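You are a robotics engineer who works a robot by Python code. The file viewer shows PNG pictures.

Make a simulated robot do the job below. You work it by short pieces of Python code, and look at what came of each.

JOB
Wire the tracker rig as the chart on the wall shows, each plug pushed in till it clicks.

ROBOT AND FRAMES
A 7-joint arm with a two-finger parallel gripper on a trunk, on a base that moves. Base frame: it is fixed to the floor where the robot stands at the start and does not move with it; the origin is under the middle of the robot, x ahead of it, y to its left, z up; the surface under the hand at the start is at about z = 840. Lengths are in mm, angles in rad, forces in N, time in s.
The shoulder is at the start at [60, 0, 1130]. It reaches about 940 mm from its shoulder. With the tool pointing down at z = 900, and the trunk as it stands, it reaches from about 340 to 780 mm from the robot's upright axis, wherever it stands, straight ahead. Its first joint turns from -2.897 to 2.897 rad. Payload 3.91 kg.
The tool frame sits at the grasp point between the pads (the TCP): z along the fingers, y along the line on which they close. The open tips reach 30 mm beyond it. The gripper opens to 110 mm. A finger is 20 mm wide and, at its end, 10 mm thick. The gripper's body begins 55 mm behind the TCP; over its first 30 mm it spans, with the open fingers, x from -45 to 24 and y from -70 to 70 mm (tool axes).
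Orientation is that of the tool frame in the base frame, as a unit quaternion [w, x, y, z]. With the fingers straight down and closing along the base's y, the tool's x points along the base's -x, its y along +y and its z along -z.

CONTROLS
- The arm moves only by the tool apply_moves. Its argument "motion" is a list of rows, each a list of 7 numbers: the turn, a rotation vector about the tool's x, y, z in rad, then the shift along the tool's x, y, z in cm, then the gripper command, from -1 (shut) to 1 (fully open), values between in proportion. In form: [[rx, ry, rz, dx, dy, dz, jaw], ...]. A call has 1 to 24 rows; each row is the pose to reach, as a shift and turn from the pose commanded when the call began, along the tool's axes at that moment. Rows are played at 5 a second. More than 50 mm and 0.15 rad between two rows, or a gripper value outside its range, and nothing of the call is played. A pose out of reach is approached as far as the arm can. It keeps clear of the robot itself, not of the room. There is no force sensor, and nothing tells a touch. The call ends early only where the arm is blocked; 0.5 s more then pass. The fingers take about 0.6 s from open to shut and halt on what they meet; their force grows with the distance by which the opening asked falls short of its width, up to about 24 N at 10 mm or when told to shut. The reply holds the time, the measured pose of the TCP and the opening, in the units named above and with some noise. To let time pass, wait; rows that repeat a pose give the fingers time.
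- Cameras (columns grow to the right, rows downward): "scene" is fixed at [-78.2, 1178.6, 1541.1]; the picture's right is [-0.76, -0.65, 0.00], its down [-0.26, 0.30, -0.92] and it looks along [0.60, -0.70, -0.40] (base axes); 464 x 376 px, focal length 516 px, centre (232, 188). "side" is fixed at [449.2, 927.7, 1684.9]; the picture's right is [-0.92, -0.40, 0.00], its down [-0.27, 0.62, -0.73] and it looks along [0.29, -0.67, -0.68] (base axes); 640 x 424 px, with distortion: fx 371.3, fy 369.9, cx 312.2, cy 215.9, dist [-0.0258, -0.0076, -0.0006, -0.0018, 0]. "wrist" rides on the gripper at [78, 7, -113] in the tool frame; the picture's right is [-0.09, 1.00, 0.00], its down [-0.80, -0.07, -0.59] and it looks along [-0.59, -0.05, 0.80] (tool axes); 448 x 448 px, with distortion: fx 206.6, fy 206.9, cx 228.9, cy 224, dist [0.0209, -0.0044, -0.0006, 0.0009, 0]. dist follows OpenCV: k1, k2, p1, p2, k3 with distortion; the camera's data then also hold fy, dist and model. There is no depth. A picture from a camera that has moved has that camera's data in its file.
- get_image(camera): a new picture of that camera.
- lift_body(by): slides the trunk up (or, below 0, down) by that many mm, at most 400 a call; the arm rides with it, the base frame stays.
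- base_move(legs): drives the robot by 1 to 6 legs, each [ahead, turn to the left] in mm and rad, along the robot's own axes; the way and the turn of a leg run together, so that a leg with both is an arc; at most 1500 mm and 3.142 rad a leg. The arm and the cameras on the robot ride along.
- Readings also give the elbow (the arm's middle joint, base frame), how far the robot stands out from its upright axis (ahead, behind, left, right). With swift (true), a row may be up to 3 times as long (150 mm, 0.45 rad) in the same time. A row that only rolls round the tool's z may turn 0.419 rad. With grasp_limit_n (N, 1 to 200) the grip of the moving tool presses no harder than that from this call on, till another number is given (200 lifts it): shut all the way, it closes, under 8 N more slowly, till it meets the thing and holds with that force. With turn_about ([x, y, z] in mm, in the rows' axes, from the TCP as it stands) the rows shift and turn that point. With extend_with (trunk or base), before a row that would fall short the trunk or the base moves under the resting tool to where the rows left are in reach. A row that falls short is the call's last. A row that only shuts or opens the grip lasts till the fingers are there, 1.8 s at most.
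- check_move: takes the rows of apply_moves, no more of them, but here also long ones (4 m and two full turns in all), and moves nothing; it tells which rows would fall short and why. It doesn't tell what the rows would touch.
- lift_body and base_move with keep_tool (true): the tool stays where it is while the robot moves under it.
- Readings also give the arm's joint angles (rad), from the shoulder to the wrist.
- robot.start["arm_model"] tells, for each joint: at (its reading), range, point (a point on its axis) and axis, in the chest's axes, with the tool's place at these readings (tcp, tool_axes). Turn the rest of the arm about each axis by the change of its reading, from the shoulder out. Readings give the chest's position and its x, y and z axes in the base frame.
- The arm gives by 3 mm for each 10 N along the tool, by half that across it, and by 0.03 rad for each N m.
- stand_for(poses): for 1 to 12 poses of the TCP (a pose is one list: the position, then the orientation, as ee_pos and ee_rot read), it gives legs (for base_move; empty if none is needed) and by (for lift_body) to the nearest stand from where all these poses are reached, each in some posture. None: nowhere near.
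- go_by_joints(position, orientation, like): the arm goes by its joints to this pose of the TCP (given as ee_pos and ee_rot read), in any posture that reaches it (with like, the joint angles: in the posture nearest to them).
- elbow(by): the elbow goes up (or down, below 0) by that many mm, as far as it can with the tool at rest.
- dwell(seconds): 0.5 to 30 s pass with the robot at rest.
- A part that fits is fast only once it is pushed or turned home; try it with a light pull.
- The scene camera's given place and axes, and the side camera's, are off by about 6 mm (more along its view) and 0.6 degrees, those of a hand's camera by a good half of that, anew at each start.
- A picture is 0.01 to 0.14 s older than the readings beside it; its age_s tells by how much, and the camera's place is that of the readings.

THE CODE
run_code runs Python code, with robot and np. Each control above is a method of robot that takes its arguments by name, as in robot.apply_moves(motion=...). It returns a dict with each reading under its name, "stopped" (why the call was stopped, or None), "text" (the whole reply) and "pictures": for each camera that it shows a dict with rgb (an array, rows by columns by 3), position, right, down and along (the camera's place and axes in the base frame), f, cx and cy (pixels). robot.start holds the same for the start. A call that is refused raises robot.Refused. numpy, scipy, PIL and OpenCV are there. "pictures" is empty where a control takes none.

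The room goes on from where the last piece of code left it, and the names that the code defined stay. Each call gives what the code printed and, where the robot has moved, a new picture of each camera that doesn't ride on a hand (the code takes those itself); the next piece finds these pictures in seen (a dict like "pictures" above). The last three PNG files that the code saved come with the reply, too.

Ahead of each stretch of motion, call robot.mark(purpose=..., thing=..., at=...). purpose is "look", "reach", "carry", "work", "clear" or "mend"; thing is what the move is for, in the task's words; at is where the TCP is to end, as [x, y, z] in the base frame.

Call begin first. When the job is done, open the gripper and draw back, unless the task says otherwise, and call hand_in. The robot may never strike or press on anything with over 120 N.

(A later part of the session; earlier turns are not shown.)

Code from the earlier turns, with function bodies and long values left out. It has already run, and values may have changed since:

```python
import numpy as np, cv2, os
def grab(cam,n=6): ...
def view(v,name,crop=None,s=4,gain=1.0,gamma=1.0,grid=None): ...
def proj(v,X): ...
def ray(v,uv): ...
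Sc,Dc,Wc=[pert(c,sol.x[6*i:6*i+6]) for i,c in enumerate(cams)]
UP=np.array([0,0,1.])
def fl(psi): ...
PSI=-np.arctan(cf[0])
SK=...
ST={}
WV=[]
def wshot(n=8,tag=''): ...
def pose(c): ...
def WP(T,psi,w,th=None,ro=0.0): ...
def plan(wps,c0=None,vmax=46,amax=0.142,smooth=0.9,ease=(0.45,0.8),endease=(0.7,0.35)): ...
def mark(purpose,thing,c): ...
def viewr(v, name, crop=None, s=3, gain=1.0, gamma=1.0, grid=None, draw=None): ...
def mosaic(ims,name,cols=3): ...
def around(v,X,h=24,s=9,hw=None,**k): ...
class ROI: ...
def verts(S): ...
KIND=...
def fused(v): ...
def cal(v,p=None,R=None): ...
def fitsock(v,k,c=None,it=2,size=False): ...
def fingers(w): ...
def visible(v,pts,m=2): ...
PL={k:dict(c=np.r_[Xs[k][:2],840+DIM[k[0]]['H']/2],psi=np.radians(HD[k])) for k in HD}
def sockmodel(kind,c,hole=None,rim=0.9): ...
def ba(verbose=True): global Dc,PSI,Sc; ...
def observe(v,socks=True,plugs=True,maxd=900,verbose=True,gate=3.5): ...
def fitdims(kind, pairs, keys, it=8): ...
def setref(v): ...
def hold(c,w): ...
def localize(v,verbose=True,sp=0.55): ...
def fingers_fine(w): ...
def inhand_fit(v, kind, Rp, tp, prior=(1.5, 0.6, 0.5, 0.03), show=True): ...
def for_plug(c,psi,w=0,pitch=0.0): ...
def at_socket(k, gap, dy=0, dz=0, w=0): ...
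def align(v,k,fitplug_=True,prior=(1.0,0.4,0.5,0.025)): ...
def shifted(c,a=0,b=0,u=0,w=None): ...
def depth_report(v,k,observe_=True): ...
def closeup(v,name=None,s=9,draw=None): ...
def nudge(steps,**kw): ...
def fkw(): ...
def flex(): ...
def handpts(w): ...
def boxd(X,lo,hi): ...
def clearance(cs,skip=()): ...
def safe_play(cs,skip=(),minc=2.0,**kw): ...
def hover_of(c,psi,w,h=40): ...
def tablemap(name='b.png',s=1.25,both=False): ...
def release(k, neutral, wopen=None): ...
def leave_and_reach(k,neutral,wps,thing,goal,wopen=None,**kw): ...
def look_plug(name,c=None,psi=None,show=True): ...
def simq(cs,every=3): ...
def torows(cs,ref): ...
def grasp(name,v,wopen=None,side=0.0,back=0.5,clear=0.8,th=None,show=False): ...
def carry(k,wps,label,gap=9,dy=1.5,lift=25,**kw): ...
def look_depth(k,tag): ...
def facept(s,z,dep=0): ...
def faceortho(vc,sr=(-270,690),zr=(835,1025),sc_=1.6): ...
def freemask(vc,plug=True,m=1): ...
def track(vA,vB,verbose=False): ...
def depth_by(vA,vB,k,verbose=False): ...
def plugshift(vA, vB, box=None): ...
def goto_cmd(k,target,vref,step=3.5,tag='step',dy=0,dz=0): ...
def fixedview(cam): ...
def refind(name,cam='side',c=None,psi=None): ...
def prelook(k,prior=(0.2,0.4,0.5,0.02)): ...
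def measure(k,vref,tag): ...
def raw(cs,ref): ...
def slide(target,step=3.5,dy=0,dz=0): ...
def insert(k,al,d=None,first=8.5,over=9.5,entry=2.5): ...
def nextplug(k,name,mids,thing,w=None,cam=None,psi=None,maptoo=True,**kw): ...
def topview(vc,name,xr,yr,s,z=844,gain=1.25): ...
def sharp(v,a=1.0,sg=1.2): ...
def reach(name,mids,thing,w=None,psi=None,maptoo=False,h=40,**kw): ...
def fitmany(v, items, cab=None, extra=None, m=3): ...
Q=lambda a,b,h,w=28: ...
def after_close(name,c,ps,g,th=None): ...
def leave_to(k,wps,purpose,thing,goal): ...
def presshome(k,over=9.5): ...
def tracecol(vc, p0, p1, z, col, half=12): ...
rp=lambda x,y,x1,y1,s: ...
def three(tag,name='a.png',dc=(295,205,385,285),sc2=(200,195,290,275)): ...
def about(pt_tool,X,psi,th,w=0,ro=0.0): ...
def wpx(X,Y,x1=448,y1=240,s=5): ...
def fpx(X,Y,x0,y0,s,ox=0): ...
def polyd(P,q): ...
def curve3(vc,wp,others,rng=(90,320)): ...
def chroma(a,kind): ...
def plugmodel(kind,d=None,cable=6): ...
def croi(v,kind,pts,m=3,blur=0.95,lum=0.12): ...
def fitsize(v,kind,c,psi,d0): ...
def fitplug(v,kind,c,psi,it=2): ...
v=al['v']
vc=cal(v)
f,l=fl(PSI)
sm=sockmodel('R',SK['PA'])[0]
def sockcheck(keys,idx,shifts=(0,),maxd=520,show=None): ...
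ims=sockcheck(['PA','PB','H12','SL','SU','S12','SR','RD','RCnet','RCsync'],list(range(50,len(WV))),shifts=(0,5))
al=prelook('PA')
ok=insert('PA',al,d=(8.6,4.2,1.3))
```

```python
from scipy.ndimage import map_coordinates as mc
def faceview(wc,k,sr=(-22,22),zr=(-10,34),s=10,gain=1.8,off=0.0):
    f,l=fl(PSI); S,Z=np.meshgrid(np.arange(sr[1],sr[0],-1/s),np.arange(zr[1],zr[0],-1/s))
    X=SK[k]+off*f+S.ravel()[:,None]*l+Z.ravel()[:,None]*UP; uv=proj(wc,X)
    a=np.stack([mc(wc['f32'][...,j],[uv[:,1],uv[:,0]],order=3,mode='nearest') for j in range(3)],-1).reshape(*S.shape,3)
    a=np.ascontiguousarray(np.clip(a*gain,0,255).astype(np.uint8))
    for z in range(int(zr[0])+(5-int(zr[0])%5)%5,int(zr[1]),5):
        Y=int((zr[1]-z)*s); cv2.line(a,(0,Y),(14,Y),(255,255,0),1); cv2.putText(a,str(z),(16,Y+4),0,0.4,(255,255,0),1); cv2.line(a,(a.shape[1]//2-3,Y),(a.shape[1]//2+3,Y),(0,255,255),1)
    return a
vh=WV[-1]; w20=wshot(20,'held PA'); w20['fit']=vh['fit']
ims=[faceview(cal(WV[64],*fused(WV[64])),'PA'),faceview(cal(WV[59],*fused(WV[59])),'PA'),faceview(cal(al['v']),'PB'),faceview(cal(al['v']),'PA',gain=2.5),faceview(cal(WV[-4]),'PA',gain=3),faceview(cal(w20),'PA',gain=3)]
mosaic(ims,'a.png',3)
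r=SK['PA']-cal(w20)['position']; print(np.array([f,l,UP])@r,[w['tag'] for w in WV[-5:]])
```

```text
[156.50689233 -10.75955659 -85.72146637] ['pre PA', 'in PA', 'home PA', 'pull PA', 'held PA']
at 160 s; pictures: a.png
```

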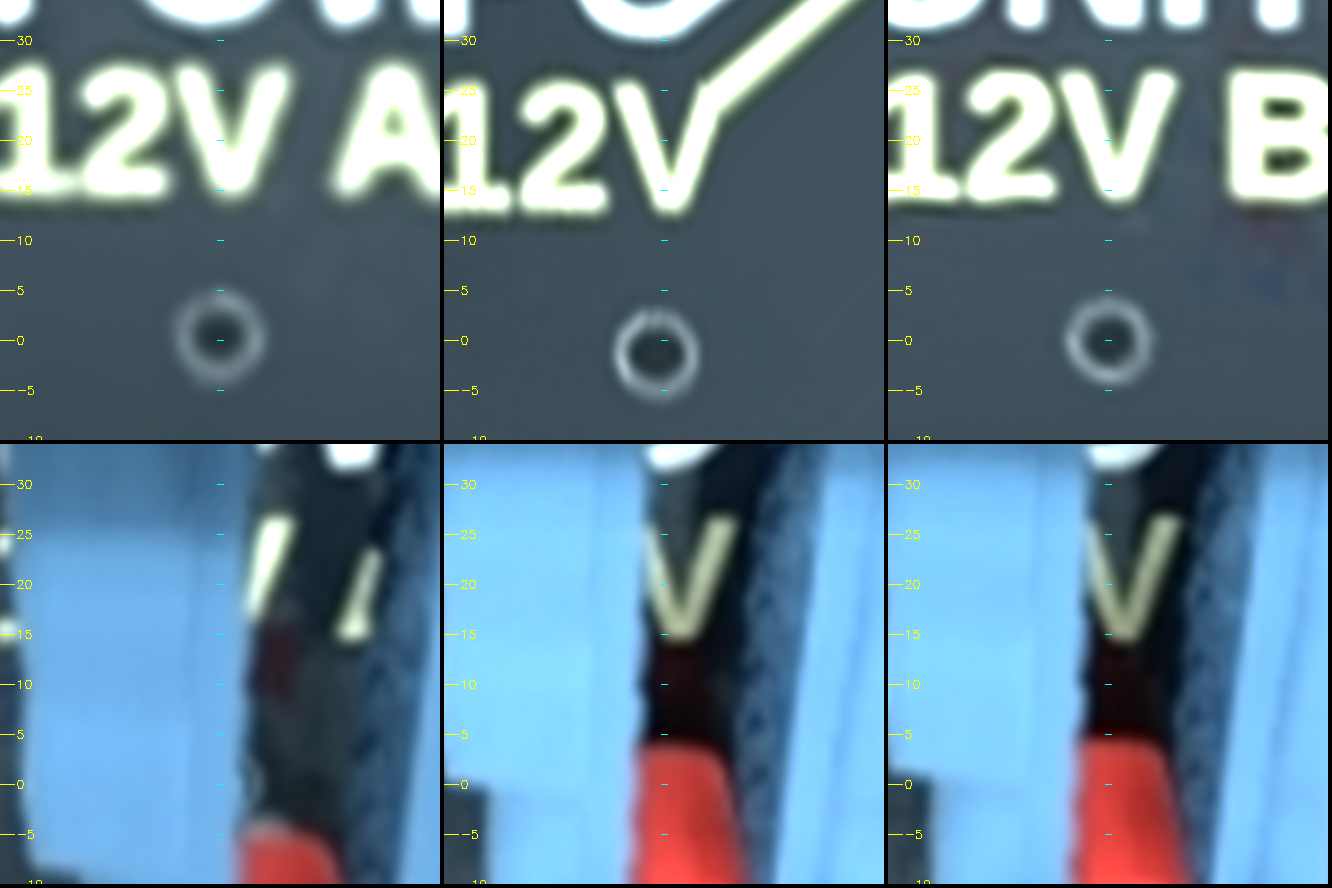

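```python
EXP={'R':6.5}
refind('W2a','side',c=np.array([578.,263,0]),psi=np.radians(-130)); refind('W2b','side',c=np.array([555.,228,0]),psi=np.radians(-130))
PL['W2a']['psi']=np.radians(-130)
v=nextplug('PA','W2a',[(745,150,935,-45,22),(640,265,930,-110,24)],'white cable plug for CAPTURE COMPUTER USB C',w=26,maptoo=False)
vc=cal(v); viewr(sharp(v,.7),'b.png',(60,0,390,250),s=4.5,gain=1.2,gamma=0.9)
topview(cal(sharp(v,.7)),'c.png',(490,700),(140,350),5,z=846)
```

```text
W2a by side [578.3 266.  845.5] psi -142.0 e 10.7 moved [0.3 3.  0. ]
W2b by side [554.5 234.5 845.5] psi -129.5 e 17.9 moved [-0.5  6.5  0. ]
 clearance {'rig': (12.4, 0)} then {}
t 160.4 tip [829.6 104.4 871.5] psi -5.1 th 29.9 roll -0.1 w 25.1 q [ 0.6   0.78  0.59  1.68 -0.87  0.36  0.51] stop: None
  rows 2 err [-0.5  1.2  2.2] [-0.0064 -0.0044 -0.001 ]
t 164.5 tip [583.4 273.8 888.9] psi -130.1 th 30.1 roll 0.1 w 26.2 q [-0.2   0.55  0.14  1.9  -0.4   1.18  2.77] stop: None
  rows 18 err [-1.3  0.2  2.1] [-0.0024  0.0013  0.0014]
W2a [578.1 261.9 845.5] psi -142.1 e 11.0 moved [-0.2 -4.1  0. ] socket obs 0
at 165 s; pictures: scene, side, a.png, b.png, c.png
```

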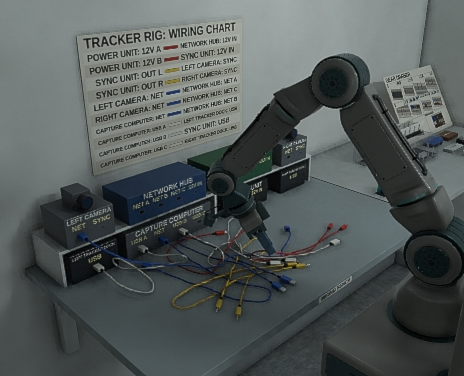

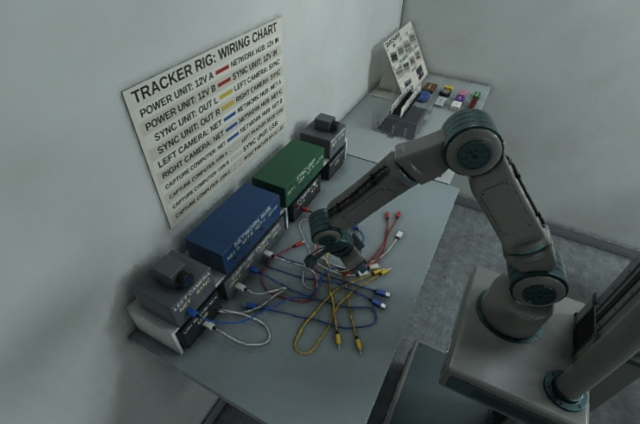

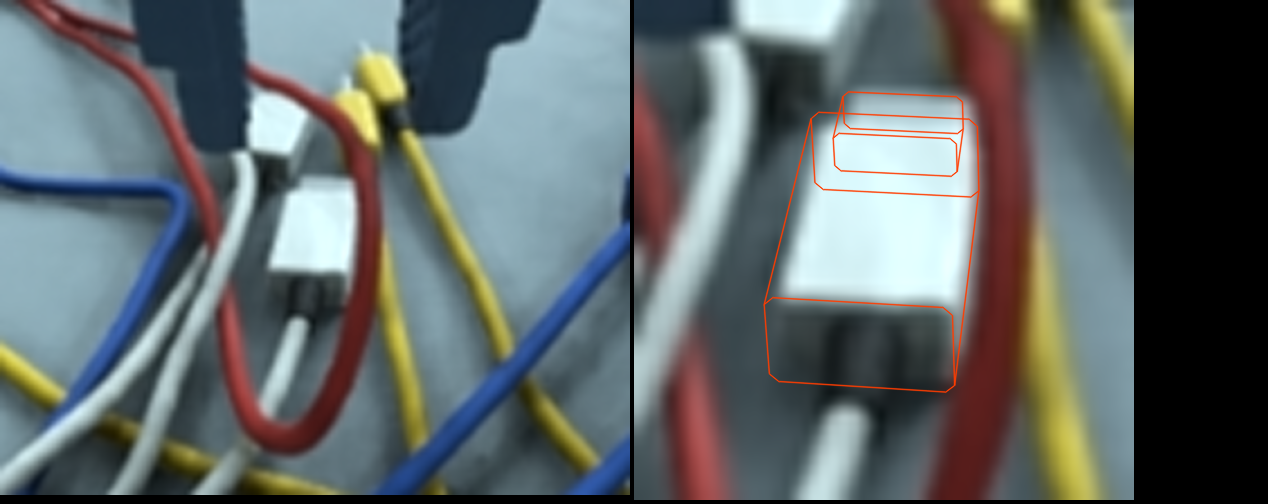

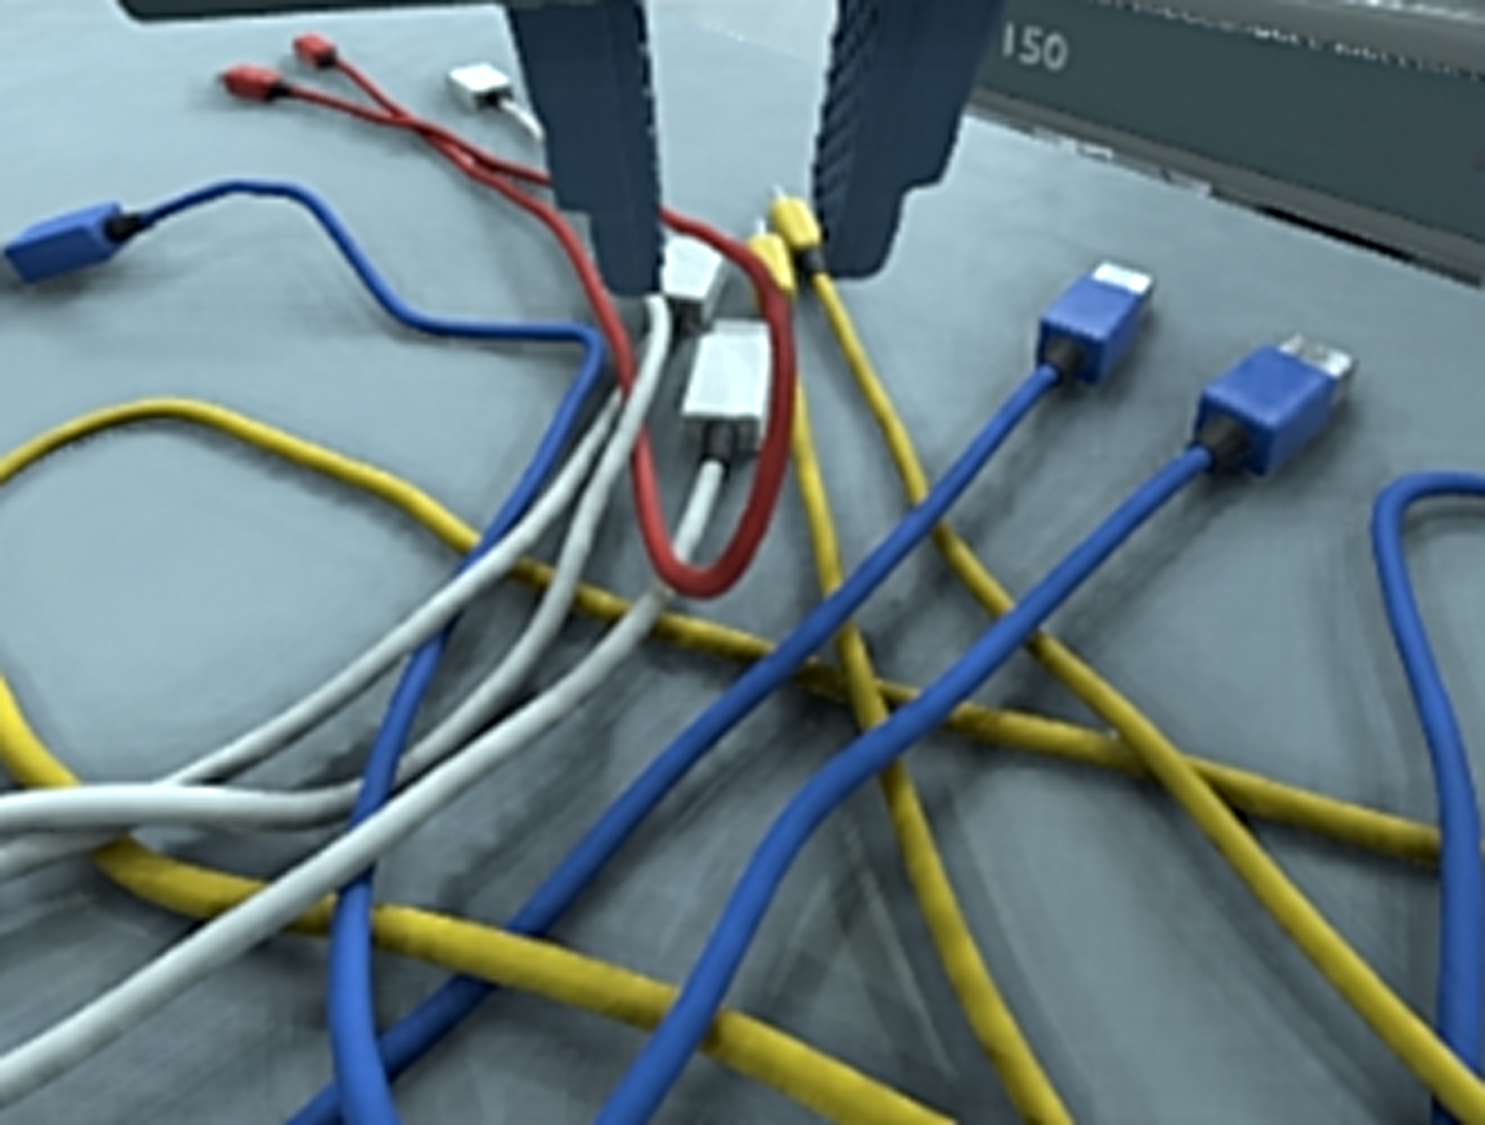

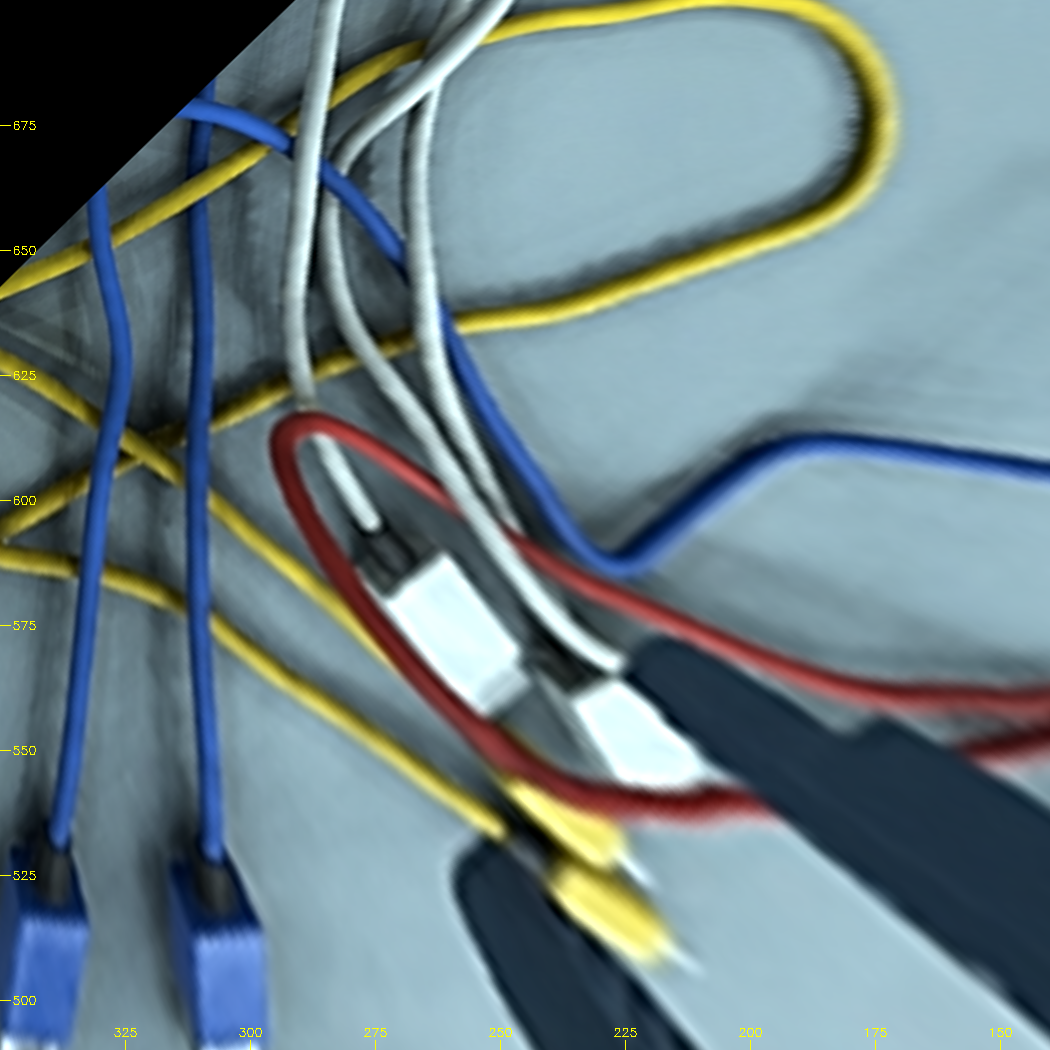

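```python
v=WV[-1]; vc=cal(v); D1=grab('side',8); S1=grab('scene',8)
mosaic([view(sharp(D1,0.7),None,(325,240,400,295),12,1.3,1,grid=10),view(sharp(S1,0.4),None,(240,230,315,285),12,1.4,1,grid=10)],'a.png',2)
viewr(sharp(v,.7),'b.png',(180,90,290,230),s=8,gain=1.2,gamma=0.9,grid=10)
```

```text
at 165 s; pictures: a.png, b.png
```

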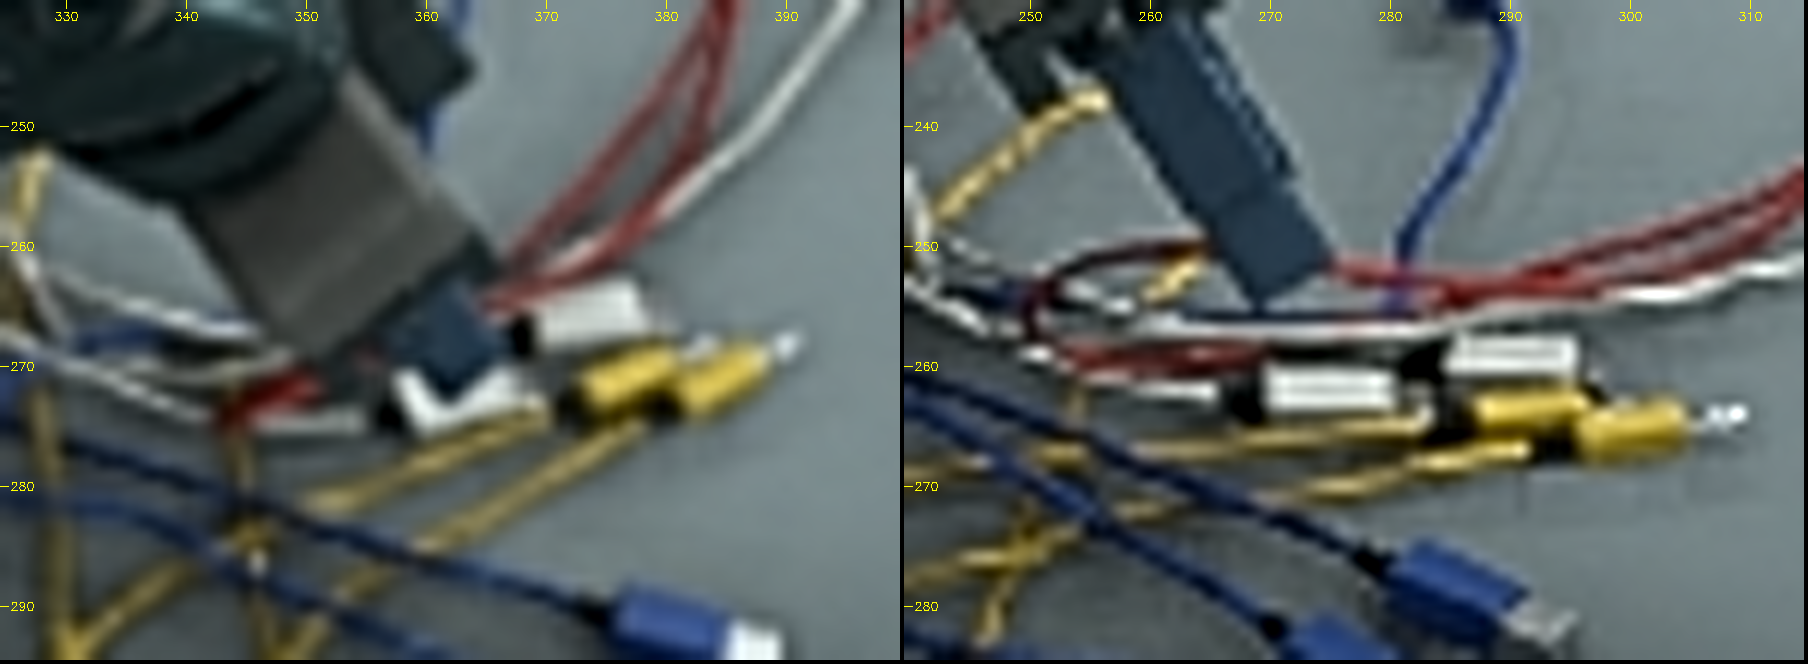

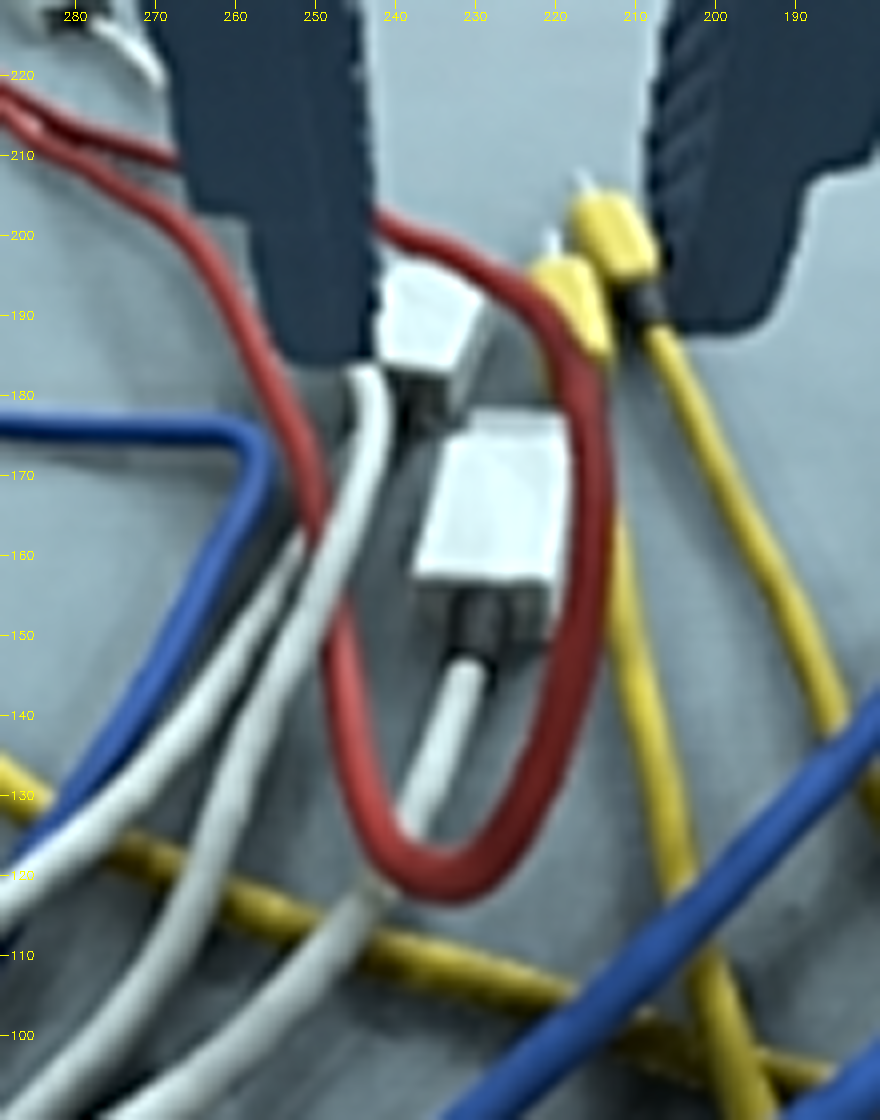

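```python
W8=lambda P:[wpx(*p,290,230,8) for p in P]; S12_=lambda P:[fpx(*p,240,230,12,904) for p in P]
c=PL['W2a']['c']; ps=PL['W2a']['psi']; fp,lp=fl(ps)
def rel(X): 
    for x in X: print('   along %.0f right %.0f z %.0f'%((x-c)@fp,-(x-c)@lp,x[2]))
import io,contextlib
def quiet(fn,*a,**k):
    with contextlib.redirect_stdout(io.StringIO()): return fn(*a,**k)
print('R2far'); RF=quiet(curve3,vc,W8([(480,875),(530,800),(575,670),(592,520),(575,380),(520,290),(400,225)]),[(Sc,S12_([(1032,320),(1040,290),(1080,265),(1140,250),(1200,248),(1330,268),(1400,282),(1480,293),(1600,290)]))],rng=(90,260)); rel(RF)
print('R2near'); RN=quiet(curve3,vc,W8([(400,870),(360,780),(340,660),(315,500),(270,380)]),[(Sc,S12_([(1032,330),(1070,358),(1120,365),(1200,360),(1260,350),(1340,328),(1420,310),(1500,290)]))],rng=(120,260)); rel(RN)
print('W3'); W3_=quiet(curve3,vc,W8([(170,970),(220,850),(270,700),(330,580),(375,440)]),[(Sc,S12_([(1040,300),(1100,318),(1180,327),(1300,333),(1400,328),(1520,315)]))],rng=(120,260)); rel(W3_)
def onz(vc,uv,z): r=ray(vc,uv); return vc['position']+r*(z-vc['position'][2])/r[2]
print('Y2a cord'); rel([onz(vc,u,843.5) for u in W8([(620,540),(635,660),(655,770),(680,880)])])
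print('s4'); rel([onz(vc,u,845) for u in W8([(200,690),(290,560),(410,420)])])
print('B3'); rel([onz(vc,u,845) for u in W8([(100,750),(200,580),(255,450)])])
```

```text
R2far
   along -63 right 8 z 866
   along -62 right 12 z 873
   along -57 right 15 z 881
   along -47 right 16 z 886
   along -29 right 13 z 887
   along 1 right 4 z 877
   along 44 right -18 z 860
R2near
   along -51 right -1 z 851
   along -38 right -8 z 847
   along -22 right -13 z 846
   along 1 right -21 z 848
   along 24 right -32 z 848
W3
   along -64 right -17 z 854
   along -52 right -17 z 853
   along -31 right -18 z 849
   along -15 right -15 z 851
   along 7 right -15 z 852
Y2a cord
   along 2 right 15 z 844
   along -17 right 17 z 844
   along -31 right 20 z 844
   along -43 right 23 z 844
s4
   along -26 right -27 z 845
   along -6 right -22 z 845
   along 21 right -13 z 845
B3
   along -35 right -35 z 845
   along -10 right -32 z 845
   along 13 right -32 z 845
at 165 s; pictures: none, as the robot has not moved
```

```python
vA=vc
ST['thing']='white cord lying across the blue cable'
g0=WP([650,266,853],np.radians(2),12,th=np.radians(14))
mark('mend',ST['thing'],g0)
safe_play(plan([WP([590,280,905],np.radians(-118),24,th=np.radians(25)),WP([630,275,912],np.radians(-50),18,th=np.radians(16)),WP([644,266,890],np.radians(2),12,th=np.radians(14))],c0=ST['cmd']),ref=pose(ST['cmd']))
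v=wshot(12,'hover s4'); observe(v,plugs=False,maxd=400,verbose=False); localize(v); vc=cal(v)
viewr(sharp(v,.7),'a.png',(130,20,320,240),s=5.5,gain=1.2,gamma=0.9,grid=20)
viewr(sharp(vA,.7),'b.png',(240,0,400,170),s=6,gain=1.2,gamma=0.9,grid=20)
```

```text
clearance {}
Traceback (most recent call last):
  File "code26", line 31, in safe_play
    return play(cs,**kw)
  File "code10", line 45, in play
    t=check(cs)
  File "code10", line 42, in check
    r=robot.check_move(motion=torows(sub,(ST['p'],ST['R']))); return r['text']
                              ~~~~~~^^^^^^^^^^^^^^^^^^^^^^^
  File "code28", line 5, in torows
    r=rel(ref[0],ref[1],*pose(c),np.clip(c[6]/55-1,-1,1)); a=np.array(r[:3]); n=np.linalg.norm(a)
TypeError: rel() takes 1 positional argument but 5 were given
at 165 s; pictures: none, as the robot has not moved
```

```python
import linecache,re,ast
defs={}
for k_ in linecache.cache:
    if re.fullmatch(r'code\d+',k_):
        src=''.join(linecache.getlines(k_))
        try: t_=ast.parse(src)
        except Exception: continue
        for n_ in t_.body:
            if isinstance(n_,ast.FunctionDef): defs.setdefault(n_.name,[]).append((int(k_[4:]),ast.get_source_segment(src,n_)))
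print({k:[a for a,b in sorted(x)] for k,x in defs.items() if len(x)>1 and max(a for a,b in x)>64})
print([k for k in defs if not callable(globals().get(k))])
relp=rel
src=sorted(defs['rel'])[-2][1]; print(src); exec(src,globals())
```

```text
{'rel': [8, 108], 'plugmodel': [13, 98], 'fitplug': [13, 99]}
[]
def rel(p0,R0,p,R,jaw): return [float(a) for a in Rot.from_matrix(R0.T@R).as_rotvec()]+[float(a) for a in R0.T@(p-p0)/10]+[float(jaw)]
at 165 s; pictures: none, as the robot has not moved
```

```python
mark('mend',ST['thing'],g0)
safe_play(plan([WP([590,280,905],np.radians(-118),24,th=np.radians(25)),WP([630,275,912],np.radians(-50),18,th=np.radians(16)),WP([644,266,890],np.radians(2),12,th=np.radians(14))],c0=ST['cmd']),ref=pose(ST['cmd']))
v=wshot(12,'hover s4'); observe(v,plugs=False,maxd=400,verbose=False); localize(v); vc=cal(v)
viewr(sharp(v,.7),'a.png',(130,20,320,240),s=5.5,gain=1.2,gamma=0.9,grid=20)
viewr(sharp(vA,.7),'b.png',(240,0,400,170),s=6,gain=1.2,gamma=0.9,grid=20)
```

```text
clearance {}
t 168.9 tip [644.  265.8 891.1] psi 2.1 th 14.0 roll 0.1 w 12.6 q [ 0.47  0.4   0.66  2.17 -0.57  0.46  0.5 ] stop: None
  rows 19 err [-0.  -0.2  1.1] [0.0016 0.0004 0.0016]
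at 169 s; pictures: scene, side, a.png, b.png
```

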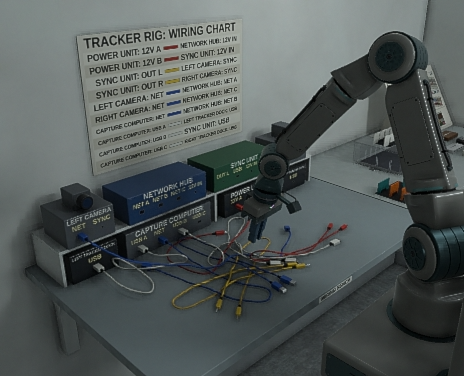

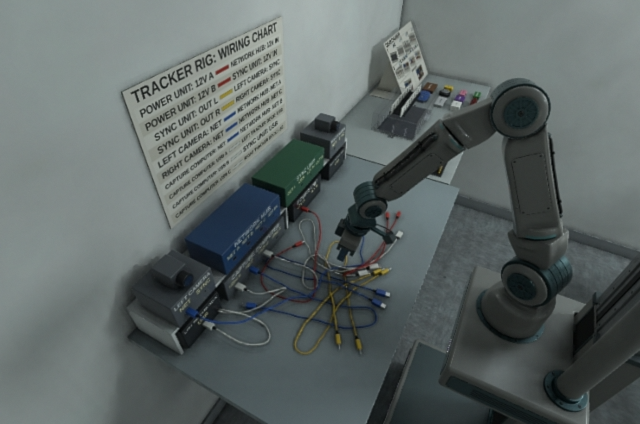

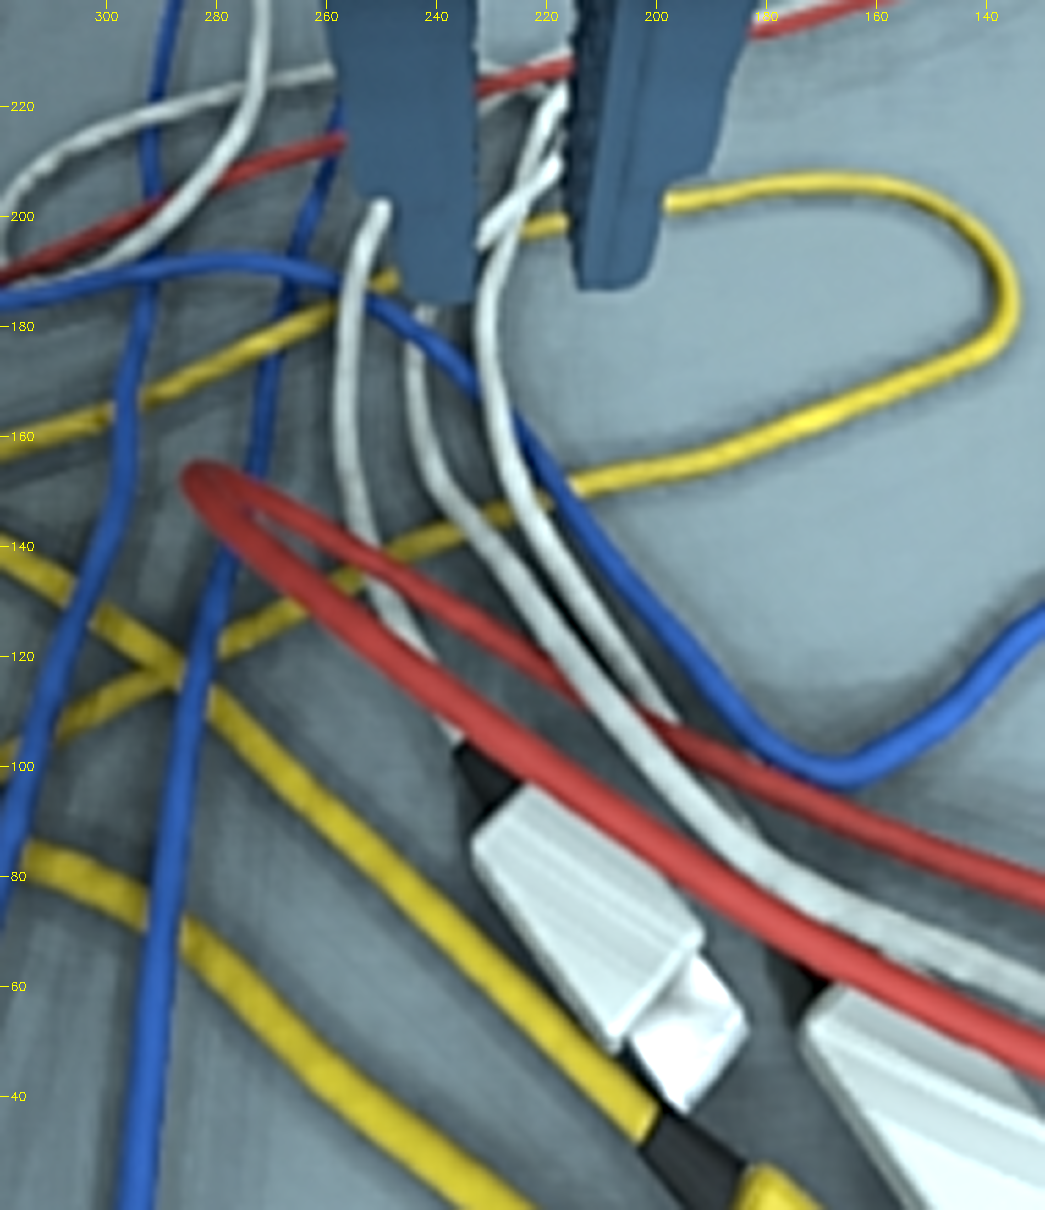

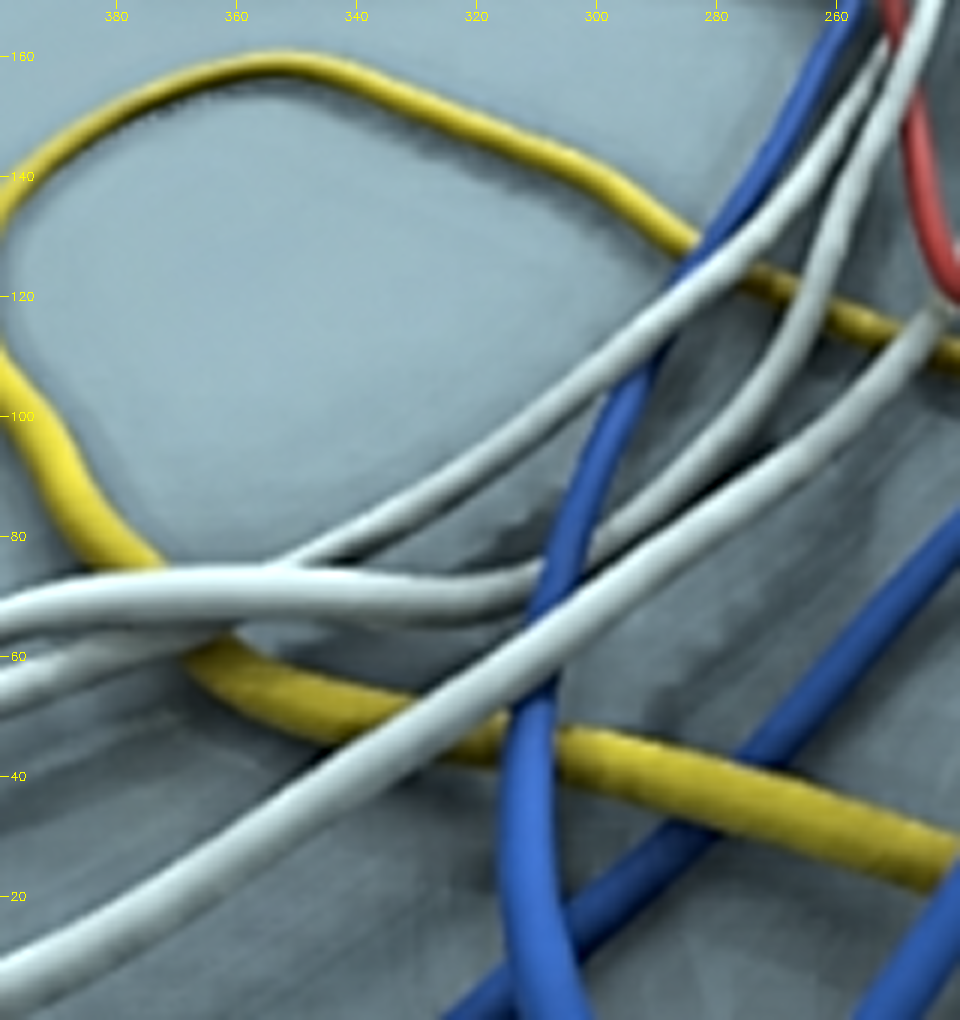

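```python
A_=lambda P:[wpx(*p,320,240,5.5) for p in P]; B_=lambda P:[wpx(*p,400,170,6) for p in P]
s4A=A_([(505,250),(488,300),(487,360),(497,420),(515,480),(545,540),(600,620),(650,695)])
s4B=B_([(0,695),(130,640),(280,572),(400,505),(500,440),(600,368),(700,285),(770,220),(830,140),(880,60)])
print('s4'); S4=curve3(vc,s4A,[(vA,s4B)],rng=(110,230))
print('B3'); B3c=curve3(vc,A_([(300,270),(390,315),(450,365),(540,455),(600,545),(680,650)]),[(vA,B_([(545,1000),(525,850),(533,720),(560,570),(590,480),(630,390),(700,255),(770,160),(850,10)]))],rng=(110,230))
print('W3'); W3c=curve3(vc,A_([(540,180),(490,232),(420,320),(415,400),(440,480),(500,560),(570,670)]),[(vA,B_([(0,620),(150,592),(300,592),(450,600),(530,585),(610,535),(700,455),(770,385),(820,280),(860,170),(930,0)]))],rng=(110,230))
print('s3'); S3c=curve3(vc,A_([(375,215),(352,290),(345,400),(358,500)]),[(vA,B_([(0,985),(200,855),(400,735),(560,625),(700,530),(830,435),(935,320)]))],rng=(110,230))
```

```text
s4
[228. 194.] [680.  267.  849.3] [0.3] [np.float64(849.0)]
[231. 185.] [666.1 270.9 851.6] [0.4] [np.float64(852.0)]
[231. 174.] [651.9 271.6 853.1] [0.3] [np.float64(853.0)]
[229. 163.] [639.9 270.5 853.1] [0.2] [np.float64(853.0)]
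[226. 152.] [629.5 268.3 852.4] [0.1] [np.float64(852.0)]
[220. 141.] [619.5 264.4 852.5] [0.] [np.float64(852.0)]
[210. 127.] [608.6 257.5 849.7] [0.] [np.float64(850.0)]
[201. 113.] [598.8 251.8 848.2] [0.2] [np.float64(848.0)]
B3
[265. 190.] [676.5 305.7 850.6] [0.1] [np.float64(851.0)]
[248. 182.] [644.1 286.2 875.5] [0.1] [np.float64(876.0)]
[238. 173.] [643.  277.6 864. ] [0.] [np.float64(864.0)]
[221. 157.] [634.5 264.  851. ] [0.1] [np.float64(851.0)]
[210. 140.] [619.2 256.2 850.7] [0.1] [np.float64(851.0)]
[196. 121.] [600.9 247.9 856.3] [0.] [np.float64(856.0)]
W3
[221. 207.] [695.6 259.1 852.3] [0.5] [np.float64(852.0)]
[230. 197.] [683.4 269.7 851. ] [0.6] [np.float64(851.0)]
[243. 181.] [666.2 283.4 846.8] [0.1] [np.float64(847.0)]
[244. 167.] [648.7 284.2 847.4] [0.1] [np.float64(847.0)]
[239. 152.] [631.1 279.9 851.1] [0.] [np.float64(851.0)]
[228. 138.] [612.8 271.4 860. ] [0.] [np.float64(860.0)]
[216. 118.] [596.1 263.3 863.4] [1.5] [np.float64(863.0)]
s3
[251. 200.] [685.3 291.6 855.2] [0.3] [np.float64(855.0)]
[255. 187.] [666.3 294.9 855.9] [0.1] [np.float64(856.0)]
[257. 167.] [645.7 295.4 852.6] [0.1] [np.float64(853.0)]
[254. 148.] [629.2 292.8 849.8] [0.] [np.float64(850.0)]
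at 169 s; pictures: none, as the robot has not moved
```

```python
g=WP([651,271.5,850.3],np.radians(3),10,th=np.radians(5))
mark('mend',ST['thing'],g)
cs=plan([WP([649,271.5,866],np.radians(3),10,th=np.radians(7)),g],vmax=26,smooth=0.4,endease=(0.5,0.2))
safe_play(cs+[g,hold(g,0)])
v=wshot(10,'pinch s4'); viewr(sharp(v,.7),'a.png',(130,40,320,240),s=5,gain=1.2,gamma=0.9,grid=20)
```

```text
clearance {'table_f': (8.6, 3)}
t 170.5 tip [649.7 272.7 851.2] psi 2.9 th 4.9 roll 0.2 w 3.0 q [ 0.41  0.57  0.65  2.05 -0.59  0.62  0.5 ] stop: None
  rows 6 err [-1.3  1.2  0.9] [-0.0022 -0.0011  0.0038]
at 171 s; pictures: scene, side, a.png
```

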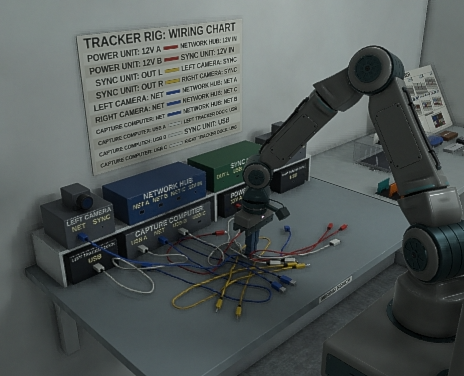

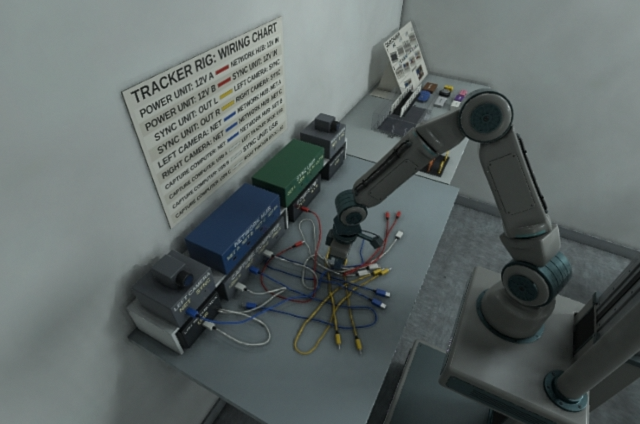

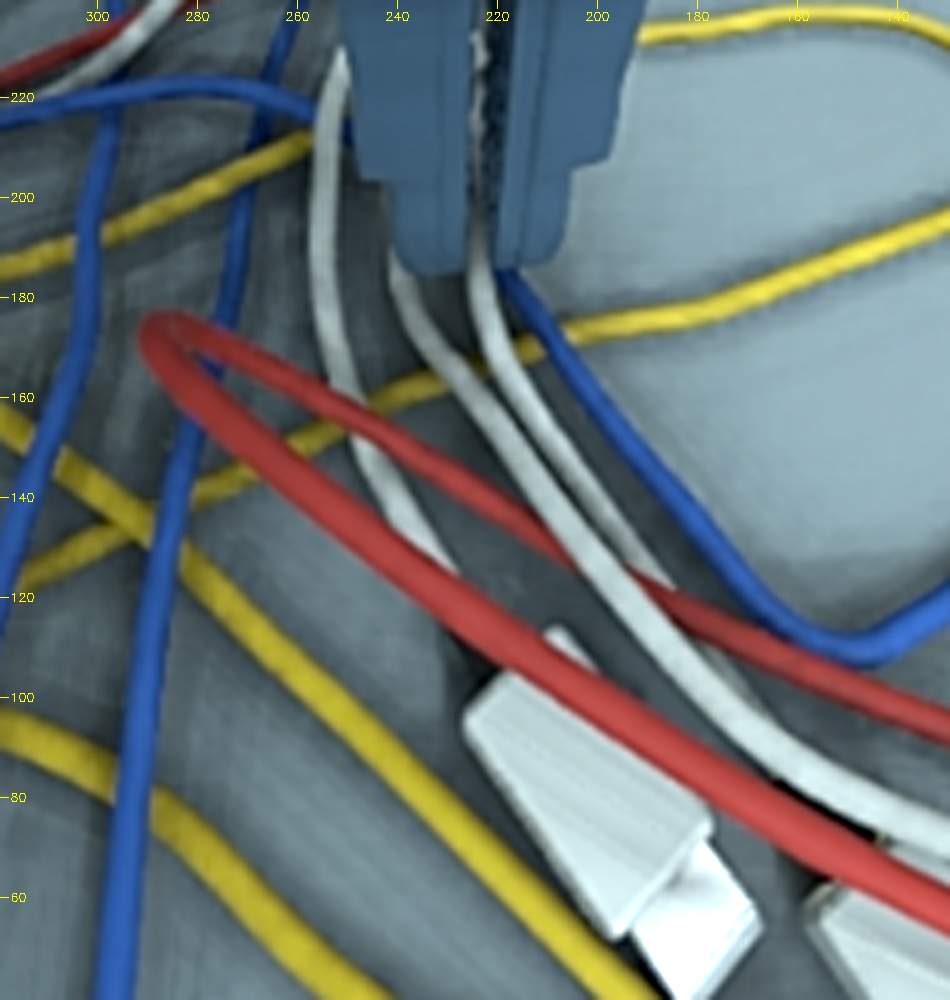

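```python
c0=ST['cmd'].copy()
c1=WP([692,300,874],np.radians(10),0,th=np.radians(5))
mark('mend',ST['thing'],c1)
safe_play(plan([WP([662,279,861],np.radians(5),0,th=np.radians(5)),c1],c0=c0,vmax=14,smooth=0.6),ref=pose(c0))
v=wshot(10,'draw s4'); viewr(sharp(v,.7),'a.png',(70,0,330,240),s=4.5,gain=1.2,gamma=0.9,grid=20)
D1=grab('side',6); S1=grab('scene',6)
mosaic([view(sharp(D1,0.7),None,(320,235,400,295),11,1.3,1,grid=10),view(sharp(S1,0.4),None,(235,225,315,285),11,1.4,1,grid=10)],'b.png',2)
```

```text
clearance {'table_f': (12.2, 0)}
t 172.1 tip [691.1 302.6 874.8] psi 9.8 th 4.6 roll 0.1 w 3.0 q [ 0.37  0.63  0.7   1.88 -0.57  0.76  0.39] stop: None
  rows 6 err [-0.9  2.6  0.8] [-0.0042 -0.0069  0.0012]
at 172 s; pictures: scene, side, a.png, b.png
```

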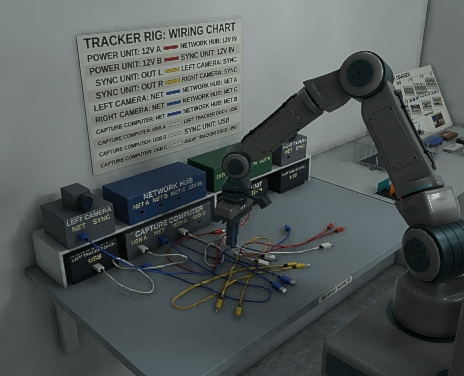

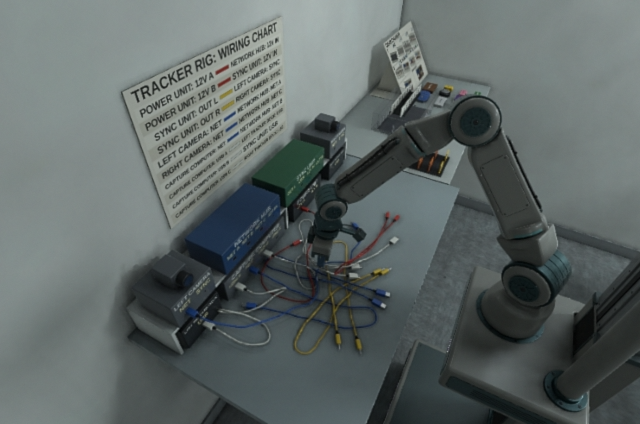

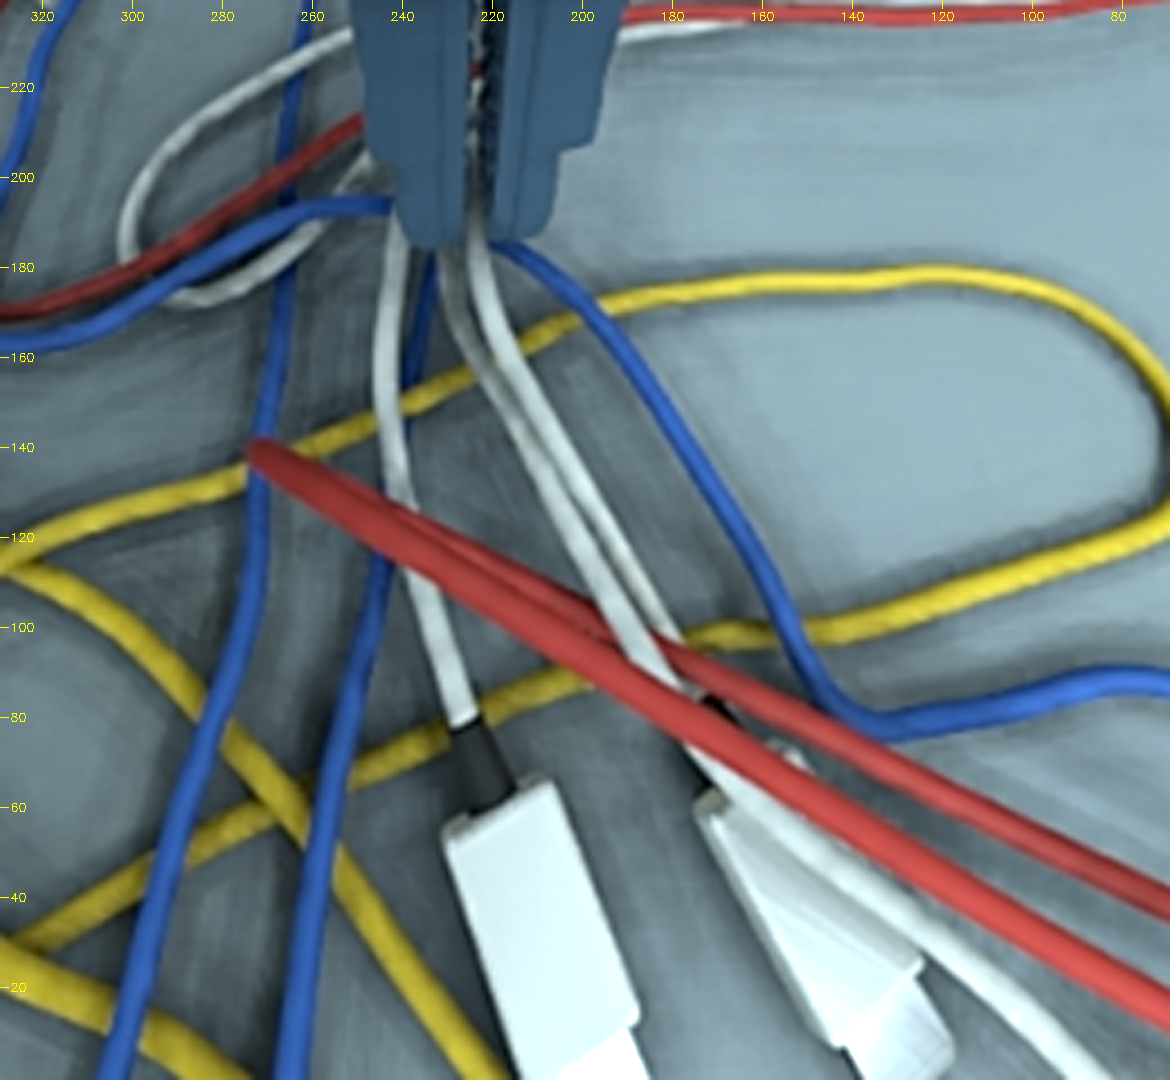

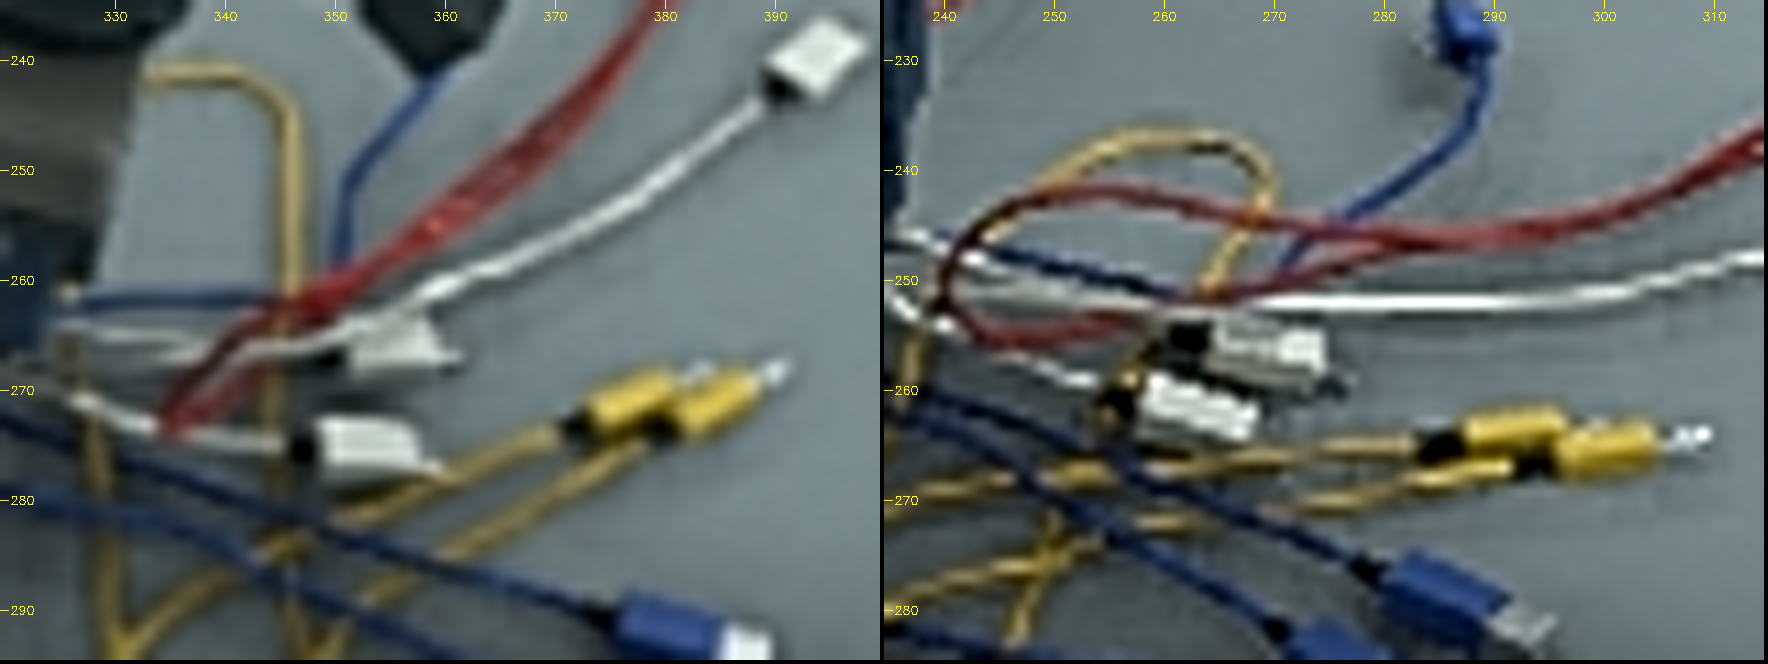

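```python
c0=ST['cmd'].copy()
c1=WP([684,254,858],np.radians(8),0,th=np.radians(5))
mark('mend',ST['thing'],c1)
cs=plan([WP([689,266,874],np.radians(9),0,th=np.radians(5)),c1],c0=c0,vmax=20,smooth=0.5)
safe_play(cs+[hold(c1,12)],ref=pose(c0))
mark('clear',ST['thing'],WP([655,252,925],np.radians(-10),14))
c0=ST['cmd'].copy()
safe_play(plan([WP([682,254,895],np.radians(6),14,th=np.radians(5)),WP([650,250,928],np.radians(-20),16,th=np.radians(3))],c0=c0),ref=pose(c0))
v=wshot(12,'heap4'); observe(v,plugs=False,maxd=400,verbose=False); localize(v); vc=cal(v)
topview(cal(sharp(v,.7)),'a.png',(480,760),(20,380),4,z=846)
D1=grab('side',6); S1=grab('scene',6)
mosaic([view(sharp(D1,0.7),None,(320,225,405,295),11,1.3,1,grid=10),view(sharp(S1,0.4),None,(235,215,320,285),11,1.4,1,grid=10)],'b.png',2)
```

```text
clearance {'table_f': (16.3, 4)}
t 174.1 tip [683.  254.4 858.7] psi 8.0 th 4.6 roll 0.1 w 11.8 q [ 0.46  0.64  0.69  1.93 -0.6   0.7   0.35] stop: None
  rows 6 err [-1.   0.4  0.7] [ 0.0007 -0.0069  0.0024]
 clearance {}
t 175.9 tip [649.3 251.  927.7] psi -20.3 th 2.8 roll -0.1 w 16.4 q [ 0.46  0.42  0.65  1.96 -0.38  0.82  0.68] stop: None
  rows 6 err [-0.7  1.  -0.3] [-0.0049 -0.0033 -0.0014]
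at 176 s; pictures: scene, side, a.png, b.png
```

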